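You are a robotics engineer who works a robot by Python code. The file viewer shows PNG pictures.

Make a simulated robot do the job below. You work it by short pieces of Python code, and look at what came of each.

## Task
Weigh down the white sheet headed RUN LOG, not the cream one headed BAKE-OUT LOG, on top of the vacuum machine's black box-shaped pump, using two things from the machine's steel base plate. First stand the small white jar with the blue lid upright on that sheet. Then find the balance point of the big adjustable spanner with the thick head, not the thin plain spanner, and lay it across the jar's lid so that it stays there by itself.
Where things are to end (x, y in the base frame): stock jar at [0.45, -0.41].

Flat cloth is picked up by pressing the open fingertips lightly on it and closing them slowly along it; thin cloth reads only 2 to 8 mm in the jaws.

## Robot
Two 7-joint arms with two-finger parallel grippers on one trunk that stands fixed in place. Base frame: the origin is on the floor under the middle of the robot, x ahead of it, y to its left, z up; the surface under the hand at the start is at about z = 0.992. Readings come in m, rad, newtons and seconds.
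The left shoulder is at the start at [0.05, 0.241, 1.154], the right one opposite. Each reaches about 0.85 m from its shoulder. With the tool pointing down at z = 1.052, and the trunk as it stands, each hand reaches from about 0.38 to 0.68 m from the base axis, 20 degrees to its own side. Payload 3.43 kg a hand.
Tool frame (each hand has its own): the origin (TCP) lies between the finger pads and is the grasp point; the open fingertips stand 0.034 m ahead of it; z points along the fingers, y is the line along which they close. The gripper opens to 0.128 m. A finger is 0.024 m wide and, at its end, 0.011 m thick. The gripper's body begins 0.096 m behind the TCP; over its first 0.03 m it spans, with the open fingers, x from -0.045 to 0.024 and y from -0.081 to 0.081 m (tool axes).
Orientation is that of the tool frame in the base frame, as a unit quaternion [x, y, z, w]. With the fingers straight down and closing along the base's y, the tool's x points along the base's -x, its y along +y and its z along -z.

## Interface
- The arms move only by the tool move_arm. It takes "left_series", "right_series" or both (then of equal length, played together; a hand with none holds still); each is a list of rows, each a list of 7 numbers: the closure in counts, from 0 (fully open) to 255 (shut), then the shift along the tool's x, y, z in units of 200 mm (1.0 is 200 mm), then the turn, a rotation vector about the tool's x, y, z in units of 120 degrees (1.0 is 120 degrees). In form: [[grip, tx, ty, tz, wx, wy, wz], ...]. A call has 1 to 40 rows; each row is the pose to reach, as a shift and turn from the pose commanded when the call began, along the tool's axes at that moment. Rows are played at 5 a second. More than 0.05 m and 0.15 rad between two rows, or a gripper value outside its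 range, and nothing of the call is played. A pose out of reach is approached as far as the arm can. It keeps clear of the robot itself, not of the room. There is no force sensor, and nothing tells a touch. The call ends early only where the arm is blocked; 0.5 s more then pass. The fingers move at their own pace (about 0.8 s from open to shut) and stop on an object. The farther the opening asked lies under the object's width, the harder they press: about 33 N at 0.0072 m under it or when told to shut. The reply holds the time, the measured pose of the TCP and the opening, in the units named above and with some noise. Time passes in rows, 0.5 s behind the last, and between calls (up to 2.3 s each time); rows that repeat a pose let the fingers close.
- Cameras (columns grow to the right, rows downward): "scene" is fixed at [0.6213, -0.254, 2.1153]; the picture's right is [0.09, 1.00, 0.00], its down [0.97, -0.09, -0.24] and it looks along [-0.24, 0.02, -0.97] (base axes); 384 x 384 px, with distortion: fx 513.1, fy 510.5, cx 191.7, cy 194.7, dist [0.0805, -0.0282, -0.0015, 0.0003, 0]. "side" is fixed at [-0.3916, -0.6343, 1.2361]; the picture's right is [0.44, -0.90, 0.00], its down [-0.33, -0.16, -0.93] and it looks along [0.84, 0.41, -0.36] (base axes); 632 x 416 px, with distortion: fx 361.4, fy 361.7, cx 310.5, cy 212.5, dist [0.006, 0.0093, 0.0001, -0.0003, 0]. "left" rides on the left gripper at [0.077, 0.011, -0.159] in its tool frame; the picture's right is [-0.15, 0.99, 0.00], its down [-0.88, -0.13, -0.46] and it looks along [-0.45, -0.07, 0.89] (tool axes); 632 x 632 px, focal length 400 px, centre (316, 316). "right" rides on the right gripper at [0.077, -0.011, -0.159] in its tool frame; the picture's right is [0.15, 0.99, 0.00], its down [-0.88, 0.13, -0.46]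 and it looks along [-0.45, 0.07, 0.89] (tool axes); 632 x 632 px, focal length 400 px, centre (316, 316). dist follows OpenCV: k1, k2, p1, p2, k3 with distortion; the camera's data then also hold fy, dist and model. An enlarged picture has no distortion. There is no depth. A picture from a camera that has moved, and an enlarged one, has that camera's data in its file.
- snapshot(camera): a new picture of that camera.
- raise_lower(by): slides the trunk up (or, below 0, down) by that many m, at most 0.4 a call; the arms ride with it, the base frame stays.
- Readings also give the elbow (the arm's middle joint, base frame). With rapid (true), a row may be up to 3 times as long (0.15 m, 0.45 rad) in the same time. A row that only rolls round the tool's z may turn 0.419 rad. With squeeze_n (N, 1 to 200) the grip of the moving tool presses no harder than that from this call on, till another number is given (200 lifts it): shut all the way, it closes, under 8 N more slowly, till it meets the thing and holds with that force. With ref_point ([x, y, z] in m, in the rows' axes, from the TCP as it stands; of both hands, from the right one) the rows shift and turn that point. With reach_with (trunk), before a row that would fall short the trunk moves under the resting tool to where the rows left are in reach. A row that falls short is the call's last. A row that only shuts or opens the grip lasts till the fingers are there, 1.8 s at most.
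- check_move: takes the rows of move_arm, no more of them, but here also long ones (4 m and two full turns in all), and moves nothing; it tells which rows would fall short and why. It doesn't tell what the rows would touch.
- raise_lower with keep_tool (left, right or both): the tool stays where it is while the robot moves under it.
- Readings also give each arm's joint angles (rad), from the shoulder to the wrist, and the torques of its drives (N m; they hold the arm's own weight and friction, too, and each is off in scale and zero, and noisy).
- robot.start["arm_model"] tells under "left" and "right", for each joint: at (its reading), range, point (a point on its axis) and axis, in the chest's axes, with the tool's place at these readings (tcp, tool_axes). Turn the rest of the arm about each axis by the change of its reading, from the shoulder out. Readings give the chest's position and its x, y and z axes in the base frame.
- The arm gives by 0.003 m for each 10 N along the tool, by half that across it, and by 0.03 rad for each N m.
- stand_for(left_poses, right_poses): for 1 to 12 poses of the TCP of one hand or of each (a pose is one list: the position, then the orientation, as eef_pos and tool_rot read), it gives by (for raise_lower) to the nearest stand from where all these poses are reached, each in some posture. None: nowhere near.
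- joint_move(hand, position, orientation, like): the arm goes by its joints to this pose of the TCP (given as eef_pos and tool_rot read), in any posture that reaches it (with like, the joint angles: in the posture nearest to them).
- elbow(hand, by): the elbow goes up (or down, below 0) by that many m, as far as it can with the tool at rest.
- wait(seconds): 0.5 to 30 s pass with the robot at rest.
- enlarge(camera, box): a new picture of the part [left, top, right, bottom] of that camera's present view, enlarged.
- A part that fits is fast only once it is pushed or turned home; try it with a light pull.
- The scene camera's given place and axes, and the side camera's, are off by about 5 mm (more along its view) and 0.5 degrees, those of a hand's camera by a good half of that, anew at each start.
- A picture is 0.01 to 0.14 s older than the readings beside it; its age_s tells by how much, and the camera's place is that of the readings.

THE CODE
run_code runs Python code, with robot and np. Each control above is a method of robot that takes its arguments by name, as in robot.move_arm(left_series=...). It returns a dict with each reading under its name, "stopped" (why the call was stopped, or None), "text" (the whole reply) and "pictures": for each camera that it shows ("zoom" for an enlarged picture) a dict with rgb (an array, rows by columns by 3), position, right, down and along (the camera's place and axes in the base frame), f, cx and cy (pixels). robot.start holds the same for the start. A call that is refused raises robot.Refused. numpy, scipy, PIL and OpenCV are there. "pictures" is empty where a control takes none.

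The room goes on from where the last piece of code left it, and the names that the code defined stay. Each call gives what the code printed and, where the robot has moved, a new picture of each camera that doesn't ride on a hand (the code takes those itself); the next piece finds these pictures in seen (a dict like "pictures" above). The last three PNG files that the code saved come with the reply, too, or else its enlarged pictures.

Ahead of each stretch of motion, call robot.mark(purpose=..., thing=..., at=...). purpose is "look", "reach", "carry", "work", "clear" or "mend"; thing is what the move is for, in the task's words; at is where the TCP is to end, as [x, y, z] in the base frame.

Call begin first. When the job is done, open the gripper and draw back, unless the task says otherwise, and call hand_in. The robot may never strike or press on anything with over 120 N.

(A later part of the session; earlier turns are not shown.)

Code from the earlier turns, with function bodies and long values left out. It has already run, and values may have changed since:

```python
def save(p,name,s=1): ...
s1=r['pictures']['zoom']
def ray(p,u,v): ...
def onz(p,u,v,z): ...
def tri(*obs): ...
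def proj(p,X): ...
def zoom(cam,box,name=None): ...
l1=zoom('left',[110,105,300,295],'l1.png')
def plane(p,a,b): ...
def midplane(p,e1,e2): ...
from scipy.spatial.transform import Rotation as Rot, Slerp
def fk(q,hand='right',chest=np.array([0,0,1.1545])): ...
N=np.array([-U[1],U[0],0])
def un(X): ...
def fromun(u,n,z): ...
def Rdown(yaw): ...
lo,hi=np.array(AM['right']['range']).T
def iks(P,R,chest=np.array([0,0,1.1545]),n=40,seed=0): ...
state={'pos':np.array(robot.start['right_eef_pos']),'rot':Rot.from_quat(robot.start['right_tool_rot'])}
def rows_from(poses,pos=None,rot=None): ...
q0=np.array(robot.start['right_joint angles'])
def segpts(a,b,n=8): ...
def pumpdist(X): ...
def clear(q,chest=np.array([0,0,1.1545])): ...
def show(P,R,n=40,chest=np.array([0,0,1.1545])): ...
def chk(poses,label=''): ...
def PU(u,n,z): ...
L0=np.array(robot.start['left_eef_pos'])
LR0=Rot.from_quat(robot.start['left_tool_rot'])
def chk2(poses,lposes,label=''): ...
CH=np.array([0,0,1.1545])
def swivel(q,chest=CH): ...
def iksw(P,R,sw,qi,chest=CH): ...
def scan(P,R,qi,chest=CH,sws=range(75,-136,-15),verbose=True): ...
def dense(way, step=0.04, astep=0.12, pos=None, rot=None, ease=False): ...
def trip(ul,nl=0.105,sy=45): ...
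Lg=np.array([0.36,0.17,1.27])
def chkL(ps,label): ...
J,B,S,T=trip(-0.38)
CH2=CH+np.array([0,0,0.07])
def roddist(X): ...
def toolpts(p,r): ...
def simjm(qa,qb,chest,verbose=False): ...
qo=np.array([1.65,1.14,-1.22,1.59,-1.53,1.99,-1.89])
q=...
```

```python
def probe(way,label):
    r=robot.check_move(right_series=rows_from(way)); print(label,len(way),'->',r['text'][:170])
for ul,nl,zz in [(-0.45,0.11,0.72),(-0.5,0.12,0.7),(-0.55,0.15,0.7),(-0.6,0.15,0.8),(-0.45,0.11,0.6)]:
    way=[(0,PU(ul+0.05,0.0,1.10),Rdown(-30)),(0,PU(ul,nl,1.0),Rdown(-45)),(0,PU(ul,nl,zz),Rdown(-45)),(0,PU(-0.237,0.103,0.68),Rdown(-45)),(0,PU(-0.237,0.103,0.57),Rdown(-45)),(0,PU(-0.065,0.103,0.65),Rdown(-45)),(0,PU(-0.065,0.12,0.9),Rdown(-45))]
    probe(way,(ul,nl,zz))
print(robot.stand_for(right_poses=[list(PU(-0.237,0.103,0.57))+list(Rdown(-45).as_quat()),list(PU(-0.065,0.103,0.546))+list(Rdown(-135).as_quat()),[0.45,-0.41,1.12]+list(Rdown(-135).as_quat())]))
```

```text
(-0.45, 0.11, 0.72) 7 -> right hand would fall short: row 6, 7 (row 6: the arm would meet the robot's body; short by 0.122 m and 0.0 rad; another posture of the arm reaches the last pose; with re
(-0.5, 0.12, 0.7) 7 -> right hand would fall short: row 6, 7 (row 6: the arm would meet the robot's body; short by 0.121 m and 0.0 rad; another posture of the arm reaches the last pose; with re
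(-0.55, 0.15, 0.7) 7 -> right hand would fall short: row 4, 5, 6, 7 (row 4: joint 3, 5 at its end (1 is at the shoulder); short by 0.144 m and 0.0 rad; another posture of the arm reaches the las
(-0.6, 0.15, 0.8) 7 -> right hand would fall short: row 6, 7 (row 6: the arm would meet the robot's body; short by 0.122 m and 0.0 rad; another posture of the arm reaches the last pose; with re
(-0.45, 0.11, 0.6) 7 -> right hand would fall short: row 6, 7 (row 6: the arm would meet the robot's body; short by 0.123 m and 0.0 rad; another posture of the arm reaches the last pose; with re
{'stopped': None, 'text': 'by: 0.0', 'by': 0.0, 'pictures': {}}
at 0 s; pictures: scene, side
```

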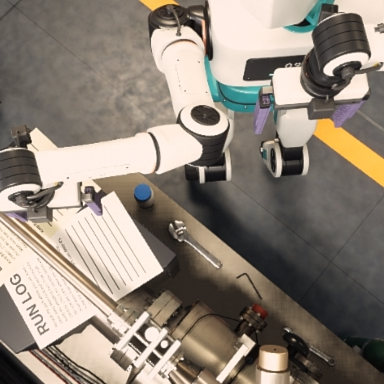

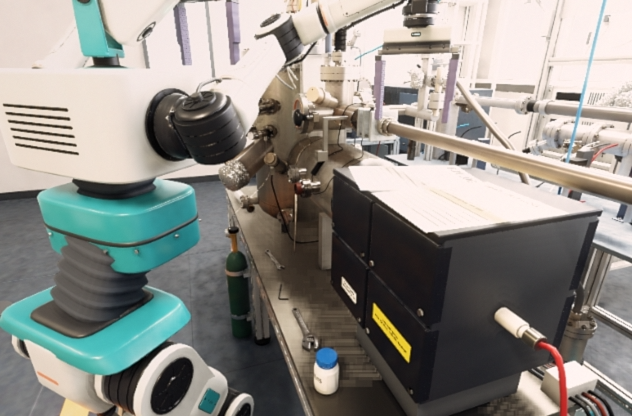

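```python
from scipy.optimize import minimize
def evalseg(qa,qb,chest,n=9):
    pa=fk(qa,chest=chest)[0];pb=fk(qb,chest=chest)[0];d=pb-pa;L=0;pen=0;prev=pa;tl=0
    for t in np.linspace(0,1,n):
        q=qa+t*(qb-qa);p,r,pts,ax=fk(q,chest=chest)
        s=np.clip((p-pa)@d/(d@d+1e-9),0,1);dev=np.linalg.norm(p-pa-s*d)
        tp=toolpts(p,r)+[p];c=min(min(pumpdist(x),roddist(x)) for x in tp)
        pen+=max(0,dev-0.10)**2+max(0,0.075-c)**2+max(0,min(pa[2],pb[2])-0.02-p[2])**2+max(0,pts[3][1]+0.205)**2+max(0,0.13-min(pumpdist(x) for x in segpts(pts[3],pts[5],4)))**2
        pen+=max(0,max(x[1] for x in tp)+0.19)**2
        L+=np.linalg.norm(p-prev);prev=p;tl=max(tl,np.arccos(np.clip(-r[2,2],-1,1)))
    return L,pen,tl
qe,ok=iksw(PU(-0.14,0.06,1.13),Rdown(-45),-100,qo,CH2);print(qe,ok)
def cost(qm):
    a=evalseg(q0,qm,CH2);b=evalseg(qm,qe,CH2)
    return a[0]+b[0]+300*(a[1]+b[1])+0.1*max(a[2],b[2])
best=None
for x0 in ([1.3,0.3,0,1.5,0,1.95,0],[1.6,0.5,0,1.2,0,1.95,0.]):
    s=minimize(cost,np.array(x0,float),bounds=list(zip(lo+0.05,hi-0.05)),method='L-BFGS-B',options={'maxiter':40})
    print(s.fun,s.x)
    if best is None or s.fun<best.fun:best=s
qm=best.x
simjm(q0,qm,CH2,True);print();simjm(qm,qe,CH2,True)
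```

```text
[ 1.8834  1.2999 -1.4067  2.1284 -1.2389  1.9139 -1.4624] True
2.313221530150293 [1.293  0.8802 0.1093 2.4633 0.6218 1.9571 0.7555]
1.2113787066158694 [ 0.5235  1.3747 -0.3892  0.4524  0.7445  1.9571 -0.1322]
0.0 [ 0.4039 -0.4763  1.2429] un [-0.1956 -0.0929  1.2429] elb [ 0.3246 -0.2085  1.3661] dev 0.000 toolclr 0.100 armclr 0.385 tilt 0
0.05 [ 0.3833 -0.5121  1.2376] un [-0.2354 -0.1041  1.2376] elb [ 0.3353 -0.232   1.3471] dev 0.020 toolclr 0.097 armclr 0.370 tilt 7
0.1 [ 0.3603 -0.5447  1.2352] un [-0.2746 -0.1113  1.2352] elb [ 0.3431 -0.2553  1.3267] dev 0.037 toolclr 0.098 armclr 0.349 tilt 14
0.15 [ 0.3361 -0.5736  1.2363] un [-0.3122 -0.115   1.2363] elb [ 0.3477 -0.2784  1.3054] dev 0.052 toolclr 0.103 armclr 0.325 tilt 22
0.2 [ 0.3117 -0.5987  1.2411] un [-0.3471 -0.1158  1.2411] elb [ 0.349  -0.3012  1.2836] dev 0.064 toolclr 0.111 armclr 0.300 tilt 30
0.25 [ 0.2884 -0.6197  1.2494] un [-0.3785 -0.1144  1.2494] elb [ 0.3472 -0.3235  1.2619] dev 0.073 toolclr 0.123 armclr 0.276 tilt 39
0.3 [ 0.2672 -0.6367  1.261 ] un [-0.4055 -0.1118  1.261 ] elb [ 0.3423 -0.3453  1.2406] dev 0.079 toolclr 0.137 armclr 0.252 tilt 48
0.35 [ 0.2492 -0.6498  1.2752] un [-0.4275 -0.1086  1.2752] elb [ 0.3343 -0.3664  1.2203] dev 0.084 toolclr 0.153 armclr 0.231 tilt 58
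0.4 [ 0.2352 -0.6594  1.2913] un [-0.4442 -0.1056  1.2913] elb [ 0.3236 -0.3867  1.2014] dev 0.086 toolclr 0.171 armclr 0.211 tilt 68
0.45 [ 0.2257 -0.6658  1.3082] un [-0.4555 -0.1035  1.3082] elb [ 0.3102 -0.4061  1.1843] dev 0.088 toolclr 0.178 armclr 0.194 tilt 78
0.5 [ 0.221  -0.6694  1.3249] un [-0.4614 -0.1028  1.3249] elb [ 0.2946 -0.4246  1.1693] dev 0.090 toolclr 0.171 armclr 0.178 tilt 88
0.55 [ 0.221  -0.6709  1.3403] un [-0.4625 -0.1039  1.3403] elb [ 0.277  -0.4421  1.1567] dev 0.090 toolclr 0.164 armclr 0.166 tilt 99
0.6 [ 0.2253 -0.6709  1.3535] un [-0.4593 -0.1069  1.3535] elb [ 0.2579 -0.4586  1.1467] dev 0.089 toolclr 0.158 armclr 0.156 tilt 109
0.65 [ 0.2335 -0.6699  1.3635] un [-0.4528 -0.1119  1.3635] elb [ 0.2377 -0.4738  1.1397] dev 0.085 toolclr 0.153 armclr 0.150 tilt 120
0.7 [ 0.2444 -0.6686  1.3697] un [-0.4441 -0.1186  1.3697] elb [ 0.2167 -0.4879  1.1357] dev 0.078 toolclr 0.150 armclr 0.147 tilt 130
0.75 [ 0.2573 -0.6675  1.3718] un [-0.4342 -0.1269  1.3718] elb [ 0.1954 -0.5007  1.1347] dev 0.069 toolclr 0.149 armclr 0.147 tilt 140
0.8 [ 0.2708 -0.6672  1.3697] un [-0.4243 -0.1361  1.3697] elb [ 0.1743 -0.5122  1.1369] dev 0.058 toolclr 0.151 armclr 0.150 tilt 148
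0.85 [ 0.2838 -0.6681  1.3636] un [-0.4156 -0.1458  1.3636] elb [ 0.1537 -0.5223  1.1422] dev 0.045 toolclr 0.140 armclr 0.152 tilt 154
0.9 [ 0.2953 -0.6704  1.3541] un [-0.409  -0.1555  1.3541] elb [ 0.1342 -0.5309  1.1504] dev 0.031 toolclr 0.120 armclr 0.151 tilt 154
0.95 [ 0.3042 -0.6744  1.342 ] un [-0.4054 -0.1646  1.342 ] elb [ 0.1162 -0.5381  1.1613] dev 0.016 toolclr 0.101 armclr 0.158 tilt 150
1.0 [ 0.31   -0.6801  1.3284] un [-0.4053 -0.1727  1.3284] elb [ 0.0999 -0.5438  1.1749] dev 0.000 toolclr 0.083 armclr 0.176 tilt 141

0.0 [ 0.31   -0.6801  1.3284] un [-0.4053 -0.1727  1.3284] elb [ 0.0999 -0.5438  1.1749] dev 0.000 toolclr 0.083 armclr 0.176 tilt 141
0.05 [ 0.334  -0.6473  1.3257] un [-0.3652 -0.1661  1.3257] elb [ 0.104  -0.5434  1.1765] dev 0.026 toolclr 0.079 armclr 0.176 tilt 137
0.1 [ 0.3535 -0.6123  1.3222] un [-0.3268 -0.1547  1.3222] elb [ 0.108  -0.5429  1.1784] dev 0.048 toolclr 0.077 armclr 0.177 tilt 132
0.15 [ 0.3682 -0.5762  1.3178] un [-0.291  -0.1393  1.3178] elb [ 0.1119 -0.5425  1.1806] dev 0.067 toolclr 0.075 armclr 0.186 tilt 126
0.2 [ 0.3784 -0.5398  1.312 ] un [-0.2582 -0.1204  1.312 ] elb [ 0.1158 -0.542   1.1832] dev 0.081 toolclr 0.073 armclr 0.193 tilt 121
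0.25 [ 0.3843 -0.5041  1.3047] un [-0.229  -0.099   1.3047] elb [ 0.1195 -0.5416  1.186 ] dev 0.091 toolclr 0.073 armclr 0.198 tilt 115
0.3 [ 0.3863 -0.4698  1.2958] un [-0.2036 -0.076   1.2958] elb [ 0.1231 -0.5411  1.1892] dev 0.098 toolclr 0.075 armclr 0.202 tilt 108
0.35 [ 0.3849 -0.4378  1.2852] un [-0.1822 -0.0522  1.2852] elb [ 0.1266 -0.5406  1.1927] dev 0.101 toolclr 0.077 armclr 0.208 tilt 102
0.4 [ 0.3809 -0.4087  1.273 ] un [-0.1647 -0.0286  1.273 ] elb [ 0.1298 -0.5401  1.1964] dev 0.100 toolclr 0.082 armclr 0.211 tilt 95
0.45 [ 0.3748 -0.3831  1.2594] un [-0.1511 -0.006   1.2594] elb [ 0.1329 -0.5397  1.2005] dev 0.097 toolclr 0.087 armclr 0.215 tilt 88
0.5 [ 0.3674 -0.3612  1.2446] un [-0.1411  0.0148  1.2446] elb [ 0.1357 -0.5392  1.2048] dev 0.091 toolclr 0.094 armclr 0.219 tilt 81
0.55 [ 0.3594 -0.3433  1.229 ] un [-0.1343  0.0332  1.229 ] elb [ 0.1382 -0.5387  1.2094] dev 0.083 toolclr 0.101 armclr 0.223 tilt 73
0.6 [ 0.3515 -0.3295  1.213 ] un [-0.1302  0.0486  1.213 ] elb [ 0.1404 -0.5383  1.2142] dev 0.074 toolclr 0.110 armclr 0.227 tilt 65
0.65 [ 0.3442 -0.3196  1.1971] un [-0.1285  0.0608  1.1971] elb [ 0.1424 -0.5378  1.2193] dev 0.063 toolclr 0.119 armclr 0.232 tilt 57
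0.7 [ 0.3381 -0.3135  1.1818] un [-0.1286  0.0694  1.1818] elb [ 0.144  -0.5373  1.2245] dev 0.052 toolclr 0.130 armclr 0.237 tilt 50
0.75 [ 0.3334 -0.3107  1.1677] un [-0.13    0.0746  1.1677] elb [ 0.1453 -0.5369  1.2299] dev 0.041 toolclr 0.141 armclr 0.242 tilt 41
0.8 [ 0.3306 -0.3108  1.1552] un [-0.1321  0.0766  1.1552] elb [ 0.1462 -0.5364  1.2355] dev 0.031 toolclr 0.145 armclr 0.248 tilt 33
0.85 [ 0.3296 -0.3132  1.1448] un [-0.1345  0.0756  1.1448] elb [ 0.1468 -0.536   1.2412] dev 0.022 toolclr 0.137 armclr 0.253 tilt 25
0.9 [ 0.3304 -0.3173  1.137 ] un [-0.1368  0.072   1.137 ] elb [ 0.147  -0.5355  1.2471] dev 0.014 toolclr 0.130 armclr 0.259 tilt 17
0.95 [ 0.3328 -0.3225  1.132 ] un [-0.1388  0.0666  1.132 ] elb [ 0.1467 -0.5351  1.253 ] dev 0.007 toolclr 0.125 armclr 0.265 tilt 8
1.0 [ 0.3365 -0.3282  1.13  ] un [-0.14  0.06  1.13] elb [ 0.1461 -0.5346  1.2589] dev 0.000 toolclr 0.120 armclr 0.271 tilt nan
at 0 s; pictures: none, as the robot has not moved
```

```python
def cost(x):
    qm=x[:7]
    a=evalseg(q0,qm,CH2);b=evalseg(qm,qe,CH2)
    return a[0]+b[0]+150*(a[1]+b[1])+0.8*max(a[2],b[2])
res=[]
for x0 in ([1.3,0.3,0,1.5,0,1.95,0],[1.2,0.6,0,1.8,0,1.95,-0.3],[1.6,0.4,0,1.2,0,1.95,0.],[1.2,0.5,0.4,1.7,0,1.95,0.]):
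    s=minimize(cost,np.array(x0,float),bounds=list(zip(lo+0.05,hi-0.05)),method='SLSQP',options={'maxiter':40})
    print(s.fun,s.x,evalseg(q0,s.x,CH2),evalseg(s.x,qe,CH2));res.append(s)
qm=min(res,key=lambda s:s.fun).x
def simshort(qa,qb,chest,n=9):
    for t in np.linspace(0,1,n):
        q=qa+t*(qb-qa);p,r,pts,ax=fk(q,chest=chest);tp=toolpts(p,r);c=min(min(pumpdist(x),roddist(x)) for x in tp)
        print(round(t,2),p,'un',un(p)[:2],'elb',np.round(pts[3],2),'toolclr %.3f armclr %.3f tilt %.0f'%(c,clear(q,chest),np.degrees(np.arccos(np.clip(-r[2,2],-1,1)))))
simshort(q0,qm,CH2);simshort(qm,qe,CH2)
```

```text
2.1219325657017576 [1.438  0.8611 0.2238 2.4633 0.5427 1.9571 0.8477] (np.float64(0.5449186134025309), np.float64(0.002583928511871563), np.float64(0.4837773918393091)) (np.float64(0.4723284683658344), np.float64(0.0021373871212003615), np.float64(0.4956101737157546))
2.1219322441539754 [1.4409 0.8609 0.2226 2.4633 0.5429 1.9571 0.8467] (np.float64(0.5448686175955875), np.float64(0.0025794173339626606), np.float64(0.4820080839043998)) (np.float64(0.47244678621844977), np.float64(0.002150107822184749), np.float64(0.49398508364728316))
2.9056598664215887 [ 1.1755  2.119  -0.7788  0.6809  0.2376  1.9571 -0.9834] (np.float64(0.7504270627050433), np.float64(0.00016631405328164841), np.float64(2.003174068651704)) (np.float64(0.5277464408029351), 0, np.float64(1.789421388705308))
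2.121929361904174 [1.4389 0.8605 0.224  2.4633 0.5418 1.9571 0.8478] (np.float64(0.5448891050224598), np.float64(0.0025870278429632712), np.float64(0.4822218436653194)) (np.float64(0.47221790858356805), np.float64(0.0021422237417667825), np.float64(0.49429326323579775))
0.0 [ 0.4039 -0.4763  1.2429] un [-0.1956 -0.0929] elb [ 0.32 -0.21  1.37] toolclr 0.100 armclr 0.385 tilt 0
0.12 [ 0.3149 -0.5263  1.2302] un [-0.2941 -0.0663] elb [ 0.33 -0.25  1.35] toolclr 0.106 armclr 0.367 tilt 5
0.25 [ 0.2243 -0.5456  1.2264] un [-0.3724 -0.0167] elb [ 0.34 -0.29  1.33] toolclr 0.149 armclr 0.344 tilt 10
0.38 [ 0.1424 -0.5377  1.2303] un [-0.4253  0.0463] elb [ 0.34 -0.32  1.31] toolclr 0.209 armclr 0.319 tilt 15
0.5 [ 0.0769 -0.5088  1.2385] un [-0.4519  0.1128] elb [ 0.33 -0.36  1.29] toolclr 0.237 armclr 0.296 tilt 18
0.62 [ 0.0311 -0.4673  1.2462] un [-0.4554  0.1745] elb [ 0.32 -0.39  1.26] toolclr 0.270 armclr 0.274 tilt 21
0.75 [ 0.0047 -0.4216  1.2488] un [-0.4424  0.2256] elb [ 0.3  -0.43  1.25] toolclr 0.297 armclr 0.255 tilt 23
0.88 [-0.0069 -0.3796  1.2433] un [-0.4212  0.2637] elb [ 0.28 -0.45  1.23] toolclr 0.313 armclr 0.238 tilt 25
1.0 [-0.0103 -0.3469  1.229 ] un [-0.4008  0.2894] elb [ 0.25 -0.48  1.22] toolclr 0.318 armclr 0.226 tilt 28
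0.0 [-0.0103 -0.3469  1.229 ] un [-0.4008  0.2894] elb [ 0.25 -0.48  1.22] toolclr 0.318 armclr 0.226 tilt 28
0.12 [ 0.0129 -0.3043  1.2446] un [-0.3544  0.3036] elb [ 0.24 -0.49  1.23] toolclr 0.347 armclr 0.238 tilt 28
0.25 [ 0.0476 -0.2659  1.2517] un [-0.3027  0.3068] elb [ 0.23 -0.49  1.24] toolclr 0.361 armclr 0.249 tilt 28
0.38 [ 0.0926 -0.2364  1.2497] un [-0.2499  0.2963] elb [ 0.22 -0.5   1.25] toolclr 0.358 armclr 0.258 tilt 27
0.5 [ 0.1452 -0.2204  1.2387] un [-0.2012  0.2709] elb [ 0.2  -0.51  1.26] toolclr 0.336 armclr 0.264 tilt 24
0.62 [ 0.2011 -0.2211  1.2196] un [-0.1617  0.2313] elb [ 0.19 -0.52  1.26] toolclr 0.298 armclr 0.269 tilt 20
0.75 [ 0.2551 -0.24    1.1938] un [-0.1364  0.18  ] elb [ 0.18 -0.52  1.26] toolclr 0.245 armclr 0.271 tilt 14
0.88 [ 0.3018 -0.2766  1.1632] un [-0.1287  0.1211] elb [ 0.16 -0.53  1.26] toolclr 0.184 armclr 0.272 tilt 8
1.0 [ 0.3365 -0.3282  1.13  ] un [-0.14  0.06] elb [ 0.15 -0.53  1.26] toolclr 0.120 armclr 0.271 tilt 0
at 0 s; pictures: none, as the robot has not moved
```

```python
Ssh=np.array([0.05,-0.2412,CH2[2]])
def tilted(W,tilt,yaw):
    d=np.array([W[0]-Ssh[0],W[1]-Ssh[1],0]);d/=np.linalg.norm(d)
    ax=np.cross([0,0,-1],d)
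    R=Rot.from_rotvec(ax*np.radians(tilt))*Rdown(yaw)
    return np.array(W)+R.apply([0,0,0.236]),R
for W,tilt in [([0.38,-0.47,1.42],45),([0.36,-0.46,1.38],50),([0.42,-0.50,1.38],45),([0.33,-0.42,1.36],55)]:
    P,R=tilted(W,tilt,-30);q=q0;print('W',W,'TCP',P,un(P))
    Q={}
    for sw in (90,110,130,150,180,-150,-130,-110,-90):
        q,ok=iksw(P,R,sw,q,CH2);Q[sw]=q;m=np.minimum(q-lo,hi-q)
        print('  ',sw,np.round(q,2),np.round(fk(q,chest=CH2)[2][3],2),'OK' if m.min()>0 else 'LIM')
    print('  q0->180',np.round(simjm(q0,Q[180],CH2),3),'180->qe',np.round(simjm(Q[180],qe,CH2),3),'110->-130',np.round(simjm(Q[110],Q[-130],CH2),3))
```

```text
W [0.38, -0.47, 1.42] TCP [ 0.5171 -0.5651  1.2531] [-0.1769 -0.2356  1.2531]
   90 [ 1.89 -0.24  1.31  1.63  1.82  1.35  2.2 ] [ 0.34 -0.19  1.33] OK
   110 [ 1.66 -0.14  1.02  1.63  2.05  1.59  2.29] [ 0.36 -0.22  1.26] OK
   130 [1.46 0.02 0.77 1.63 2.3  1.8  2.44] [ 0.36 -0.26  1.2 ] OK
   150 [1.31 0.22 0.54 1.63 2.6  1.97 2.65] [ 0.34 -0.32  1.16] OK
   180 [1.16 0.57 0.23 1.63 3.14 2.07 3.06] [ 0.3  -0.41  1.14] LIM
   -150 [ 1.13  0.94 -0.12  1.63  3.68  1.97  3.47] [ 0.23 -0.49  1.16] LIM
   -130 [ 1.28  1.18 -0.5   1.63  3.98  1.8   3.68] [ 0.18 -0.52  1.2 ] LIM
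   -110 [ 1.94  1.33 -1.37  1.63  4.24  1.59  3.83] [ 0.13 -0.54  1.26] LIM
   -90 [ 2.81  1.24 -2.46  1.64  4.46  1.35  3.92] [ 0.1  -0.53  1.33] LIM
  q0->180 [ 0.079  0.086  0.149 46.354] 180->qe [0.412 0.12  0.149   nan] 110->-130 [ 0.219  0.129  0.211 79.839]
W [0.36, -0.46, 1.38] TCP [ 0.5077 -0.5642  1.2283] [-0.183  -0.2284  1.2283]
   90 [ 1.83 -0.3   1.34  1.8   1.97  1.29  2.07] [ 0.34 -0.17  1.31] OK
   110 [ 1.57 -0.2   1.05  1.8   2.16  1.53  2.2 ] [ 0.36 -0.2   1.23] OK
   130 [ 1.35 -0.04  0.81  1.8   2.38  1.74  2.38] [ 0.36 -0.24  1.17] OK
   150 [1.18 0.17 0.59 1.8  2.65 1.91 2.62] [ 0.34 -0.3   1.12] OK
   180 [0.99 0.53 0.32 1.8  3.14 2.01 3.05] [ 0.28 -0.4   1.1 ] LIM
   -150 [0.89 0.93 0.05 1.8  3.63 1.91 3.49] [ 0.21 -0.49  1.12] LIM
   -130 [ 0.93  1.2  -0.21  1.8   3.9   1.74  3.72] [ 0.16 -0.53  1.17] LIM
   -110 [ 1.55  1.43 -1.03  1.8   4.13  1.53  3.9 ] [ 0.11 -0.55  1.23] LIM
   -90 [ 3.    1.32 -2.69  1.8   4.32  1.29  4.03] [ 0.08 -0.54  1.31] LIM
  q0->180 [ 0.088  0.066  0.113 50.497] 180->qe [0.406 0.106 0.113   nan] 110->-130 [ 0.195  0.106  0.157 81.626]
W [0.42, -0.5, 1.38] TCP [ 0.5567 -0.5956  1.2131] [-0.17   -0.2852  1.2131]
   90 [ 1.82 -0.14  1.38  1.48  1.89  1.25  2.25] [ 0.35 -0.22  1.3 ] OK
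   110 [ 1.6  -0.06  1.1   1.48  2.13  1.46  2.35] [ 0.36 -0.24  1.24] OK
   130 [1.41 0.07 0.83 1.48 2.38 1.65 2.5 ] [ 0.36 -0.28  1.19] OK
   150 [1.26 0.24 0.6  1.48 2.66 1.79 2.7 ] [ 0.34 -0.33  1.15] OK
   180 [1.1  0.56 0.26 1.48 3.14 1.87 3.06] [ 0.29 -0.41  1.12] LIM
   -150 [ 1.07  0.9  -0.11  1.48  3.62  1.79  3.41] [ 0.23 -0.48  1.15] LIM
   -130 [ 1.19  1.12 -0.48  1.48  3.9   1.65  3.61] [ 0.19 -0.52  1.19] LIM
   -110 [ 1.67  1.28 -1.19  1.48  4.16  1.46  3.76] [ 0.15 -0.53  1.24] LIM
   -90 [ 2.46  1.25 -2.21  1.48  4.39  1.25  3.86] [ 0.13 -0.53  1.3 ] LIM
  q0->180 [ 0.082  0.081  0.136 46.276] 180->qe [0.436 0.12  0.136   nan] 110->-130 [ 0.212  0.13   0.194 75.741]
W [0.33, -0.42, 1.36] TCP [ 0.4929 -0.524   1.2246] [-0.1654 -0.1894  1.2246]
   90 [ 1.8  -0.44  1.34  2.02  2.08  1.29  1.99] [ 0.33 -0.13  1.3 ] LIM
   110 [ 1.51 -0.33  1.04  2.02  2.23  1.54  2.16] [ 0.35 -0.16  1.22] OK
   130 [ 1.28 -0.15  0.79  2.02  2.43  1.76  2.36] [ 0.35 -0.21  1.15] OK
   150 [1.09 0.07 0.59 2.02 2.68 1.93 2.62] [ 0.33 -0.27  1.1 ] OK
   180 [0.89 0.46 0.35 2.02 3.14 2.03 3.1 ] [ 0.28 -0.39  1.07] LIM
   -150 [0.76 0.88 0.13 2.02 3.61 1.93 3.57] [ 0.2  -0.48  1.1 ] LIM
   -130 [ 0.73  1.17 -0.04  2.02  3.86  1.76  3.83] [ 0.15 -0.53  1.15] LIM
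   -110 [ 1.07  1.46 -0.56  2.02  4.05  1.54  4.04] [ 0.1  -0.55  1.22] LIM
   -90 [0.08 1.78 0.24 2.02 4.21 1.29 4.2 ] [ 0.06 -0.54  1.3 ] LIM
  q0->180 [ 0.107  0.052  0.097 55.243] 180->qe [0.391 0.093 0.097   nan] 110->-130 [ 0.183  0.093  0.123 85.643]
at 0 s; pictures: none, as the robot has not moved
```

```python
def probe2(way,label,dz=0.07,left=True):
    w=[(g,np.array(P)-[0,0,dz],R) for g,P,R in way]
    kw=dict(right_series=rows_from(w))
    if left: kw['left_series']=rows_from([(0,Lg,LR0)]*len(w),L0,LR0)
    r=robot.check_move(**kw); print(label,len(way),'->',r['text'][:130])
def Rsp(tilt): return Rot.from_rotvec(N*np.radians(tilt))*Rdown(45)
print(Rsp(10).apply([0,0,1]))
for left in (True,False):
  for tilt in (0,-10,-20):
    way=[(0,PU(-0.33,0.0,1.10),Rdown(-10)),(0,PU(-0.36,0.08,1.0),Rdown(0)),(0,PU(-0.36,0.105,0.88),Rdown(20)),(0,PU(-0.30,0.11,0.72),Rdown(45)),(0,PU(-0.22,0.11,0.63),Rsp(tilt)),(0,PU(-0.15,0.105,0.58),Rsp(tilt)),(0,PU(-0.1,0.105,0.575),Rsp(tilt)),(0,PU(-0.065,0.103,0.57),Rsp(tilt)),(0,PU(-0.065,0.103,0.546),Rsp(tilt))]
    probe2(way,(left,tilt),left=left)
```

```text
[-0.124  -0.1216 -0.9848]
(True, 0) 9 -> right hand would fall short: row 7, 8, 9 (row 7: the arm would meet the robot's body; short by 0.034 m and 0.0 rad; another postur
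(True, -10) 9 -> right hand would fall short: row 8 (row 8: the arm would meet the robot's body; short by 0.007 m and 0.0 rad; another posture of t
(True, -20) 9 -> every row is in reach
(False, 0) 9 -> right hand would fall short: row 7, 8, 9 (row 7: the arm would meet the robot's body; short by 0.034 m and 0.0 rad; another postur
(False, -10) 9 -> right hand would fall short: row 8 (row 8: the arm would meet the robot's body; short by 0.007 m and 0.0 rad; another posture of t
(False, -20) 9 -> every row is in reach
at 0 s; pictures: scene, side
```

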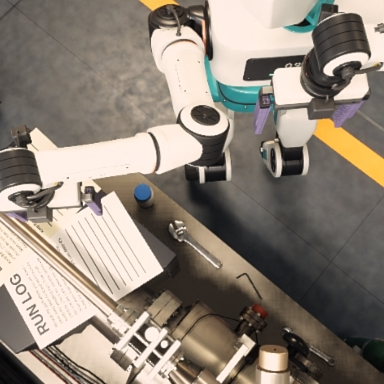

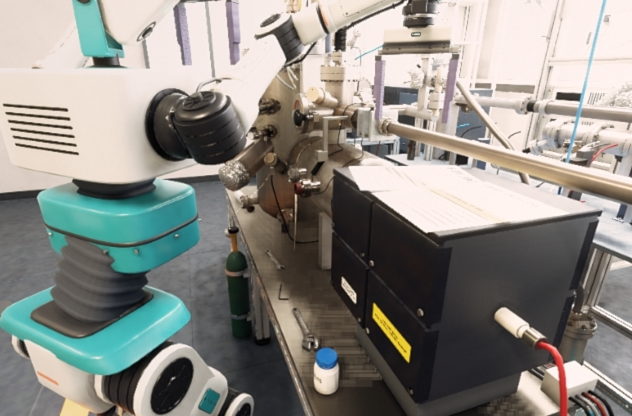

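```python
for o in [((l1,65,343),(s1,416,180)),((l1,340,520),(s1,347,83)),((l1,61,397),(s1,410,141)),((l1,207,488),(s1,373,93)),((l1,222,473),(s1,373,93))]:
    X,e=tri(*o);print(X,un(X),e)
def trip2(ul,tilt=-18):
    J=[(0,PU(ul+0.04,0.0,1.12),Rdown(-30)),(0,PU(ul,0.075,1.0),Rdown(-45)),(0,PU(ul,0.10,0.88),Rdown(-45)),(0,PU(-0.25,0.105,0.72),Rdown(-45)),(0,PU(-0.237,0.103,0.57),Rdown(-45))]
    B=[(0,PU(-0.25,0.103,0.70),Rdown(-45)),(0,PU(ul,0.10,0.88),Rdown(-45)),(0,PU(ul,0.08,1.03),Rdown(-45)),(0,PU(ul+0.04,0.03,1.10),Rdown(-45)),(0,[0.45,-0.41,1.09],Rdown(-45)),(0,[0.45,-0.41,1.05],Rdown(-45))]
    S=[(0,[0.45,-0.41,1.14],Rdown(-45)),(0,PU(ul+0.04,0.0,1.11),Rdown(-20)),(0,PU(ul,0.08,1.0),Rdown(0)),(0,PU(ul,0.11,0.88),Rdown(20)),(0,PU(-0.28,0.115,0.72),Rsp(tilt/2)),(0,PU(-0.15,0.11,0.62),Rsp(tilt)),(0,PU(-0.075,0.103,0.575),Rsp(tilt)),(0,PU(-0.065,0.103,0.546),Rsp(tilt))]
    T=[(0,PU(-0.075,0.11,0.58),Rsp(tilt)),(0,PU(-0.22,0.115,0.72),Rsp(tilt)),(0,PU(ul+0.05,0.115,0.88),Rsp(tilt)),(0,PU(ul+0.05,0.08,1.0),Rsp(tilt)),(0,PU(ul+0.07,0.02,1.10),Rsp(tilt)),(0,[0.45,-0.41,1.15],Rsp(tilt)),(0,[0.45,-0.41,1.11],Rsp(tilt))]
    return J,B,S,T
for ul in (-0.30,-0.33,-0.36):
    J,B,S,T=trip2(ul)
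    probe2(J+B+S,f'{ul} JBS',left=False)
    probe2(J[:3]+S[4:]+T,f'{ul} ST',left=False)
```

```text
[ 0.3383 -0.4089  0.6508] [-0.1953  0.0011  0.6508] [0.001, 0.001]
[ 0.4691 -0.2793  0.6498] [-0.0111  0.0021  0.6498] [0.002, 0.002]
[ 0.3583 -0.4     0.6841] [-0.1747 -0.0065  0.6841] [0.0054, 0.0054]
[ 0.4231 -0.3351  0.6828] [-0.083  -0.0056  0.6828] [0.0051, 0.0051]
[ 0.4207 -0.3303  0.6794] [-0.0814 -0.0005  0.6794] [0.0011, 0.0011]
-0.3 JBS 19 -> right hand would fall short: row 8, 18, 19 (row 8: the arm would meet the robot's body; short by 0.017 m and 0.0 rad; another post
-0.3 ST 14 -> every row is in reach
-0.33 JBS 19 -> right hand would fall short: row 18, 19 (row 18: joint 1, 3 at its end (1 is at the shoulder); short by 0.075 m and 0.0 rad; anoth
-0.33 ST 14 -> every row is in reach
-0.36 JBS 19 -> right hand would fall short: row 18, 19 (row 18: joint 1, 3 at its end (1 is at the shoulder); short by 0.073 m and 0.0 rad; anoth
-0.36 ST 14 -> every row is in reach
at 0 s; pictures: scene, side
```

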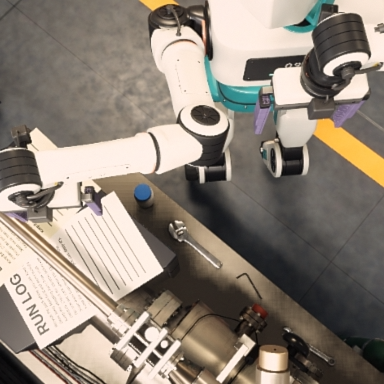

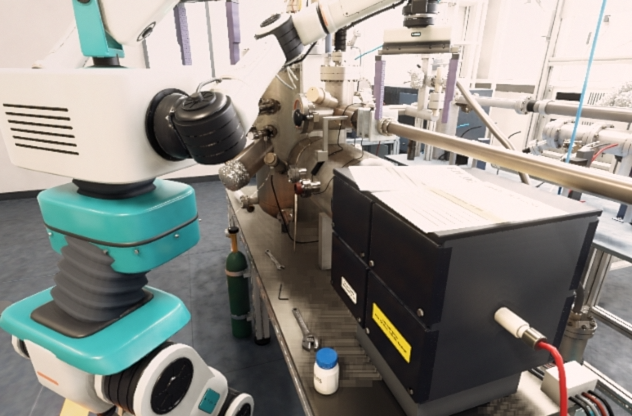

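```python
robot.mark(purpose='reach',thing='small white jar with the blue lid',at=[0.237,-0.365,0.575])
r=robot.raise_lower(by=0.074,keep_tool='right');print(r['text'])
last=r
```

```text
t: 1.7
left_eef_pos: [0.3019, -0.0358, 1.3568]
left_tool_rot: [0.0, 1.0, 0.0, 0.0]
left_finger_gap: 0.1281
left_joint angles: [2.372, 0.017, -1.316, 1.21, 2.306, -2.014, 1.475]
left_joint torques: [9.4, 3.78, 4.59, -3.39, 0.02, -0.15, 0.0]
left_elbow: [0.2657, 0.2241, 1.4524]
right_eef_pos: [0.4032, -0.4771, 1.1707]
right_tool_rot: [-0.001, 1.0, 0.0, 0.0]
right_finger_gap: 0.128
right_joint angles: [1.916, -0.22, 1.41, 1.56, 1.229, 1.799, 1.733]
right_joint torques: [14.14, -0.85, -6.37, -2.17, -0.21, 0.05, 0.06]
right_elbow: [0.3378, -0.1919, 1.334]
trunk travel left (down, up): [-0.399, 0.002]
chest position: [0.0, 0.0006, 1.2253]
chest axes: [[1.0, 0.0, 0.0], [0.0, 1.0, 0.0001], [0.0, -0.0001, 1.0]]
at 2 s; pictures: scene, side
```

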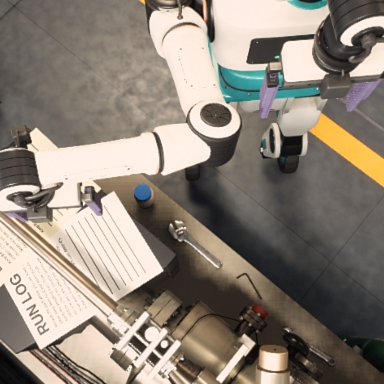

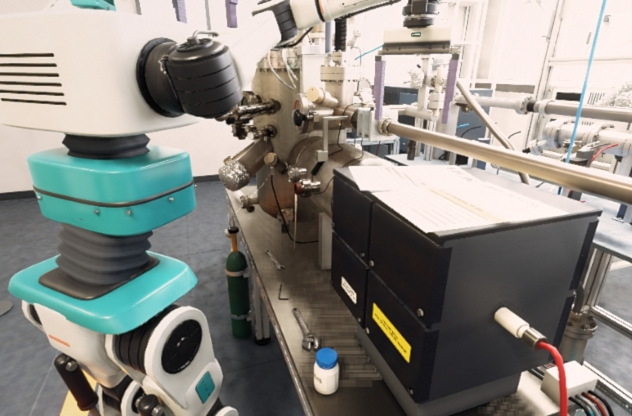

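```python
CH2=np.array([0,0,1.2265])
state['pos']=np.array([0.4033,-0.4765,1.1713]);state['rot']=Rdown(0)
def around(cam,X,half,name=None,ref=None,s=1):
    p=robot.snapshot(camera=cam)['pictures'][cam]
    c=proj(p,X);h,w=p['rgb'].shape[:2];hy=half*h/w
    b=[max(0,c[0]-half),max(0,c[1]-hy),min(w,c[0]+half),min(h,c[1]+hy)]
    z=zoom(cam,b)
    if name: save(z,name,s)
    return z
ja=around('side',[0.237,-0.365,0.56],60,'ja.png')
jb=around('right',[0.237,-0.365,0.58],53,'jb.png')
jc=around('left',[0.237,-0.365,0.58],53,'jc.png')
jd=around('scene',[0.237,-0.365,0.58],32)
def bluemask(p):
    a=p['rgb'].astype(int);return ((a[...,2]-a[...,0])>60)&(a[...,2]>110)
for p in (ja,jb,jc,jd):
    m=bluemask(p);ys,xs=np.nonzero(m);print(xs.min(),xs.max(),ys.min(),ys.max(),p['f'])
```

```text
269 379 100 212 1906.0
233 430 196 425 2381.8
219 376 243 399 2381.8
134 233 126 219 3066.3
at 2 s; pictures: ja.png, jb.png, jc.png
```

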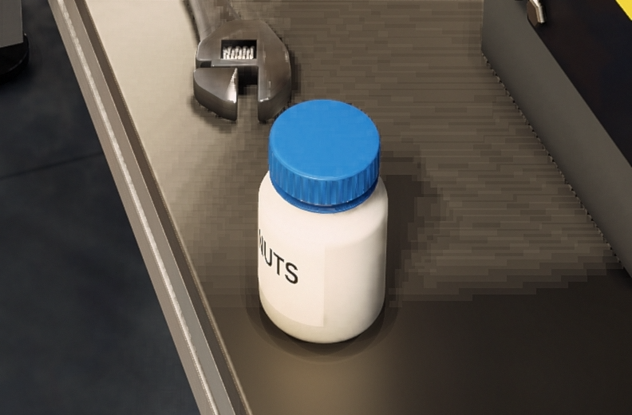

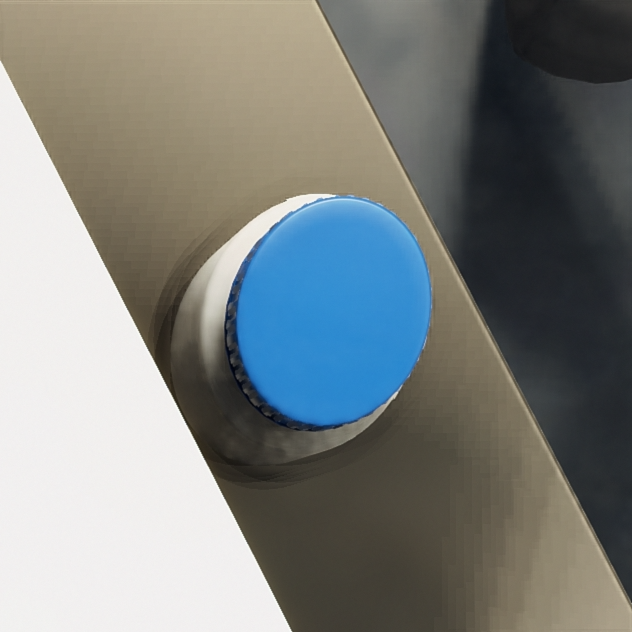

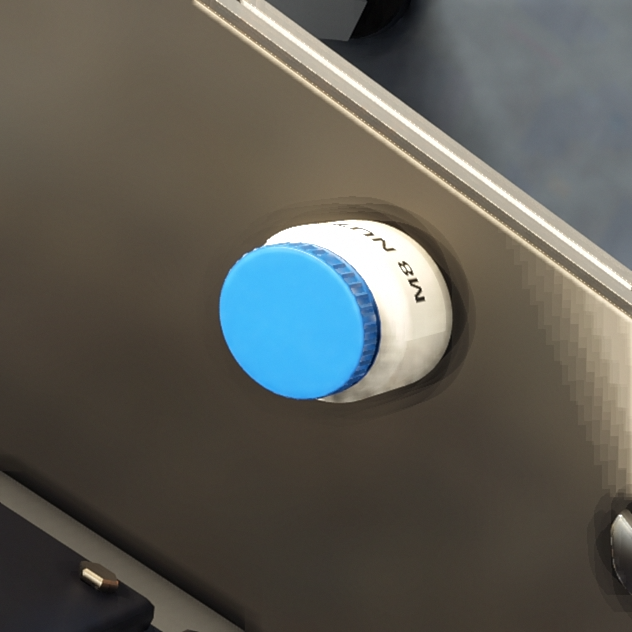

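```python
X,e=tri((ja,324.5,138),(jb,334,311),(jc,292,323.5),(jd,183,172));print(X,e)
print(tri((ja,324.5,138),(jb,334,311),(jc,292,323.5)))
d=(X-ja['position'])@ja['along'];print('lid dia',111*d/ja['f'])
# body: widths and bottom
for z in (0.57,0.53):
    d=(np.array([X[0],X[1],z])-ja['position'])@ja['along'];print('body dia',129*d/ja['f'])
o=ja['position'];h=o-X;h[2]=0;h/=np.linalg.norm(h)
for z in (0.500,0.505,0.51,0.515):
    print(z,proj(ja,np.array([X[0],X[1],z])+0.027*h),proj(ja,np.array([X[0],X[1],z+0.005])+0.031*h))
for z in (0.585,0.57,0.56):print(z,proj(ja,np.array([X[0],X[1],z])+0.026*h),proj(ja,np.array([X[0],X[1],z])+0.031*h))
JAR=X
def pr(way,label):
    r=robot.check_move(right_series=rows_from(way)); print(label,len(way),'->',r['text'][:130])
for ul in (-0.29,-0.305,-0.32):
    J,B,S,T=trip2(ul,-20)
    B[2]=(0,PU(ul-0.01,0.07,1.03),Rdown(-45))
    pr(J+B+S,f'{ul} JBS')
```

```text
[ 0.2351 -0.3671  0.606 ] [0.0013, 0.0024, 0.0019, 0.0039]
(array([ 0.2369, -0.3666,  0.6037]), [0.0008, 0.0009, 0.0003])
lid dia 0.05025492669544021
body dia 0.05929203760034134
body dia 0.0602777437913172
0.5 [317.7499 360.7871] [317.7663 359.972 ]
0.505 [317.913  352.6651] [317.9305 351.7964]
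0.51 [318.0768 344.5091] [318.0953 343.5866]
0.515 [318.2412 336.3191] [318.2608 335.3421]
0.585 [320.6527 216.2235] [320.478  224.9195]
0.57 [320.1317 242.1669] [319.9554 250.9492]
0.56 [319.7881 259.2784] [319.6107 268.1167]
-0.29 JBS 19 -> right hand would fall short: row 9, 10, 11, 12, 13, 14 (row 9: the arm would meet the robot's body; short by 0.093 m and 0.0 rad; 
-0.305 JBS 19 -> right hand would fall short: row 9, 10, 11, 12, 13, 15 (row 9: the arm would meet the robot's body; short by 0.058 m and 0.0 rad; 
-0.32 JBS 19 -> right hand would fall short: row 18, 19 (row 18: joint 1, 3 at its end (1 is at the shoulder); short by 0.068 m and 0.0 rad; anoth
at 2 s; pictures: scene, side
```

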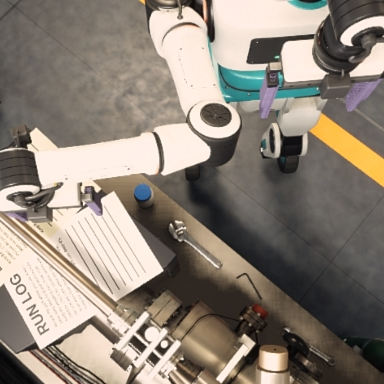

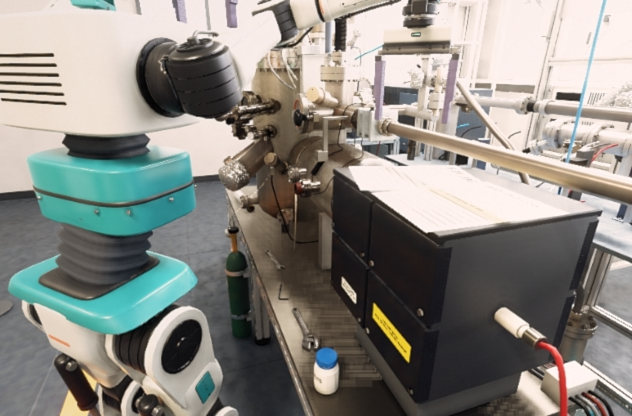

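```python
for ul in (-0.325,-0.345):
    J,B,S,T=trip2(ul,-20)
    B[2]=(0,PU(ul-0.01,0.07,1.03),Rdown(-45))
    Srev=[(0,[0.45,-0.41,1.14],Rdown(-45))]+[(0,PU(ul+0.07,0.0,1.12),Rsp(-20))]+T[3::-1]+[S[-1]]
    pr(J+B+Srev,f'{ul} J B Trev')
    S3=[(0,[0.45,-0.41,1.14],Rdown(-45)),(0,PU(ul+0.06,0.0,1.12),Rdown(20)),(0,PU(ul+0.03,0.07,1.0),Rsp(-10)),(0,PU(ul+0.05,0.11,0.88),Rsp(-20))]+T[1::-1]+[S[-1]]
    pr(J+B+S3,f'{ul} J B S3')
```

```text
-0.325 J B Trev 18 -> right hand would fall short: row 16, 17, 18 (row 16: joint 3, 5 at its end (1 is at the shoulder); short by 0.082 m and 0.0 rad; a
-0.325 J B S3 18 -> right hand would fall short: row 16, 17, 18 (row 16: joint 3, 5 at its end (1 is at the shoulder); short by 0.082 m and 0.0 rad; a
-0.345 J B Trev 18 -> right hand would fall short: row 16, 17, 18 (row 16: joint 3, 5 at its end (1 is at the shoulder); short by 0.074 m and 0.0 rad; a
-0.345 J B S3 18 -> right hand would fall short: row 16, 17, 18 (row 16: joint 3, 5 at its end (1 is at the shoulder); short by 0.074 m and 0.0 rad; a
at 2 s; pictures: scene, side
```

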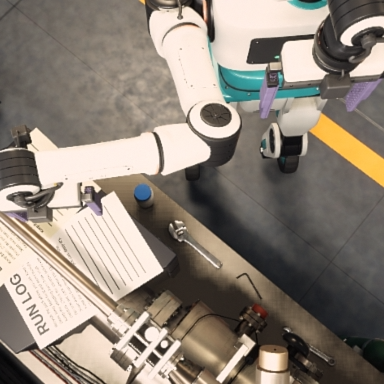

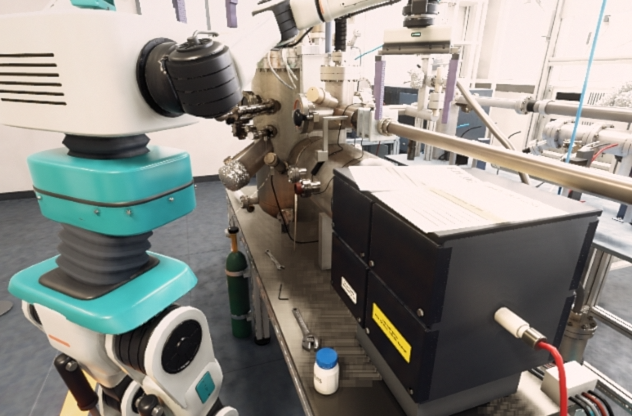

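```python
def toolclear(ps):
    return min(min(pumpdist(x),roddist(x)) for g,P,R in ps for x in toolpts(np.array(P),R.as_matrix()))
log=[]
def go(ps,check=True,**kw):
    global last
    rows=rows_from(ps)
    if check:
        c=robot.check_move(right_series=rows)
        if 'every row' not in c['text']:
            print('NOT MOVED:',c['text']);return None
    r=robot.move_arm(right_series=rows,**kw);last=r;log.append(r)
    state['pos']=np.array(ps[-1][1],float);state['rot']=ps[-1][2]
    e=np.array(r['right_eef_pos'])-state['pos'];er=(Rot.from_quat(r['right_tool_rot'])*state['rot'].inv()).as_rotvec()
    print('t',r['t'],'stopped',r['stopped'],'pos',r['right_eef_pos'],'un',un(r['right_eef_pos']),'err',e,'roterr',er,'gap',r['right_finger_gap'])
    print(' q',r['right_joint angles'],'tau',r['right_joint torques'],'elbow',r['right_elbow'],'chest',r['chest position'])
    if r['stopped'] or np.linalg.norm(e)>0.006: print(r['text'])
    return r
def snap(cam='right',name=None):
    p=robot.snapshot(camera=cam)['pictures'][cam]
    if name: save(p,name)
    return p
JAR=np.array([0.2369,-0.3666,0.603]);ju,jn,_=un(JAR);print(ju,jn)
way=[(0,PU(-0.29,0.0,1.115),Rdown(-30)),(0,PU(-0.33,0.075,1.0),Rdown(-45)),(0,PU(-0.325,0.10,0.88),Rdown(-45)),(0,PU(ju-0.005,jn,0.71),Rdown(-45))]
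ps=dense(way,ease=True);print(len(ps),toolclear(ps))
r=go(ps)
if r: h1=snap(name='h1.png')
```

```text
-0.2380466820000091 0.10230003513580295
18 0.041548417310778935
t 5.7 stopped None pos [0.2339, -0.3707, 0.7116] un [-0.2431  0.1015  0.7116] err [ 0.0006 -0.0006  0.0016] roterr [-0.0018  0.0008  0.0032] gap 0.128
 q [1.316, -0.307, 2.416, 2.021, 2.332, 0.935, 1.836] tau [9.96, 0.14, -3.78, 2.71, 0.03, 0.08, 0.07] elbow [0.3336, -0.1604, 1.1329] chest [0.0001, 0.0011, 1.2256]
at 6 s; pictures: scene, side, h1.png
```

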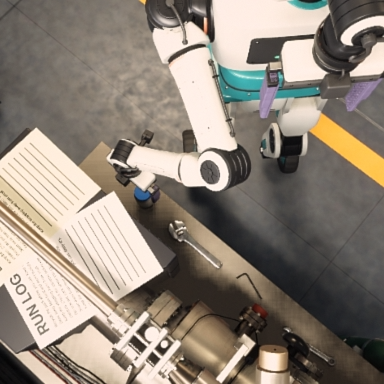

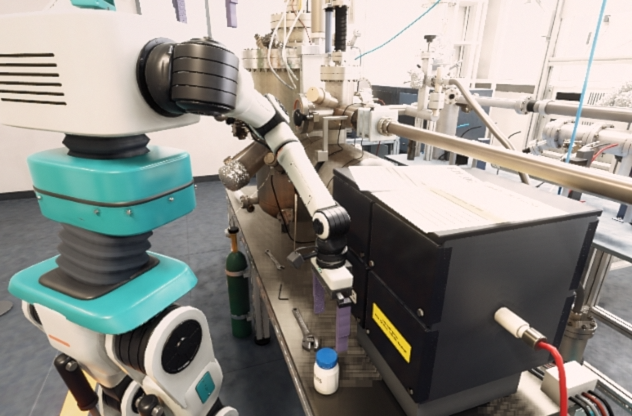

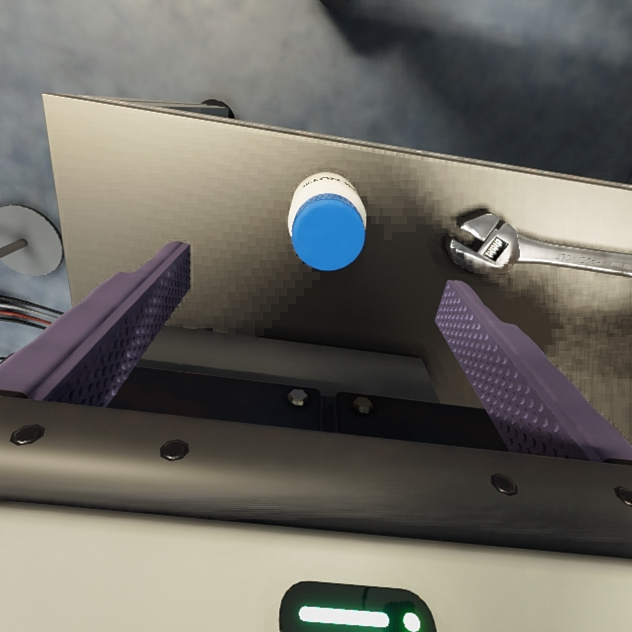

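```python
je=zoom('right',[270,160,390,280],'je.png')
sp1=zoom('right',[432,150,632,350],'sp1.png')
sh=zoom('scene',[0,150,200,350]);save(sh,'sh.png',2)
m=bluemask(je);ys,xs=np.nonzero(m);print(xs.min(),xs.max(),ys.min(),ys.max())
print(proj(je,JAR),proj(sh,[0.45,-0.41,0.992])*2)
```

```text
112 500 174 581
[288.3713 422.9853] [433.8602 372.0521]
at 6 s; pictures: je.png, sp1.png, sh.png
```

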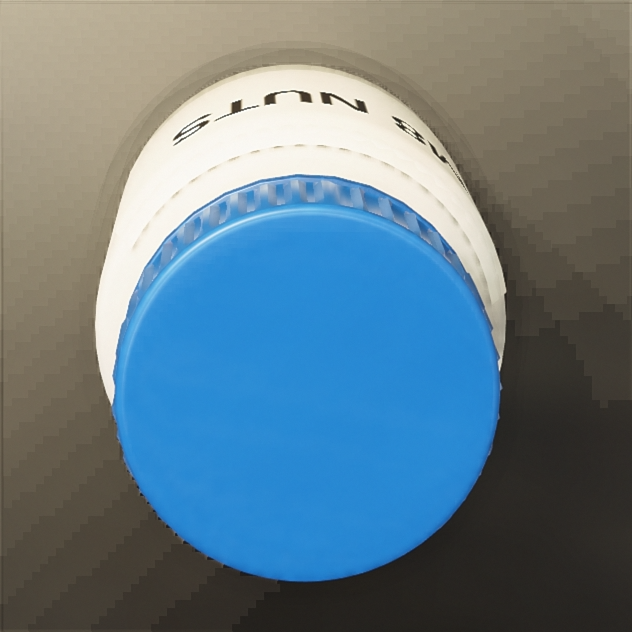

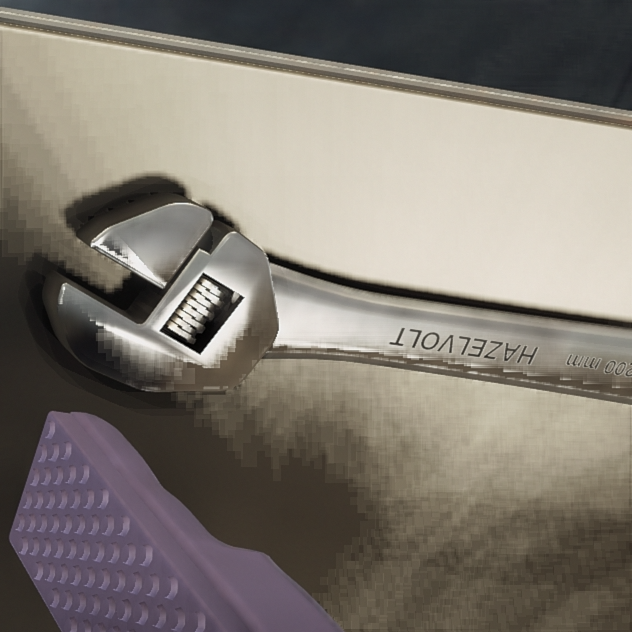

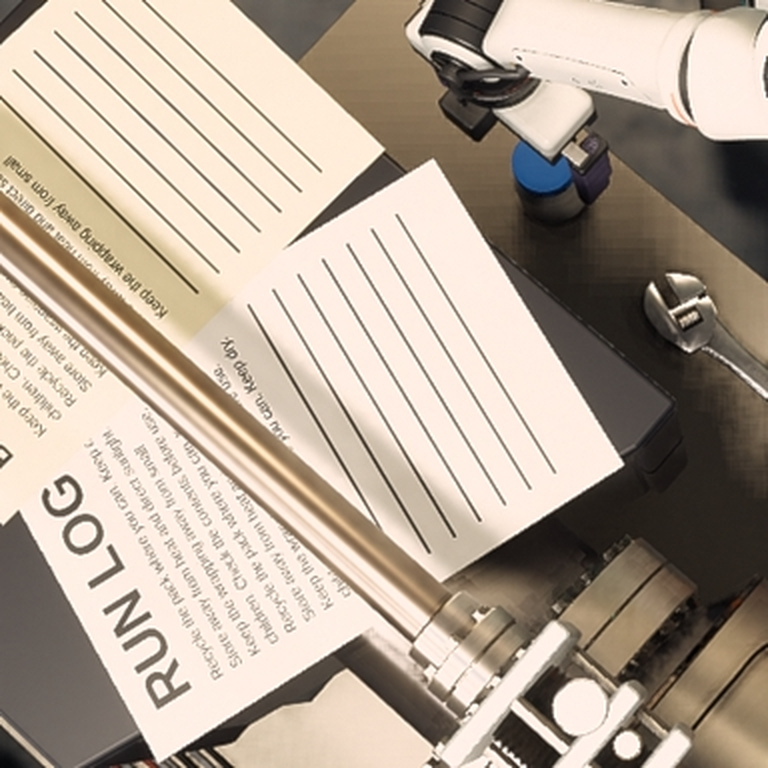

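```python
fa=zoom('right',[140,220,246,326],'fa.png');fb=zoom('right',[400,255,506,361],'fb.png')
Pt=np.array(last['right_eef_pos']);Rt=Rot.from_quat(last['right_tool_rot'])
for p,s in ((fa,-1),(fb,1)):
    for x in (0.012,-0.012):
        print(s,x,proj(p,Pt+Rt.apply([x,s*0.064,0.034])))
print('mount',Rt.inv().apply(fa['position']-Pt))
sp2=zoom('right',[440,195,546,301],'sp2.png')
```

```text
-1 0.012 [310.8381 133.7169]
-1 -0.012 [309.5892 399.3865]
1 0.012 [263.6621 134.9189]
1 -0.012 [186.7049 379.4919]
mount [ 0.078  -0.0122 -0.1571]
at 6 s; pictures: fa.png, fb.png, sp2.png
```

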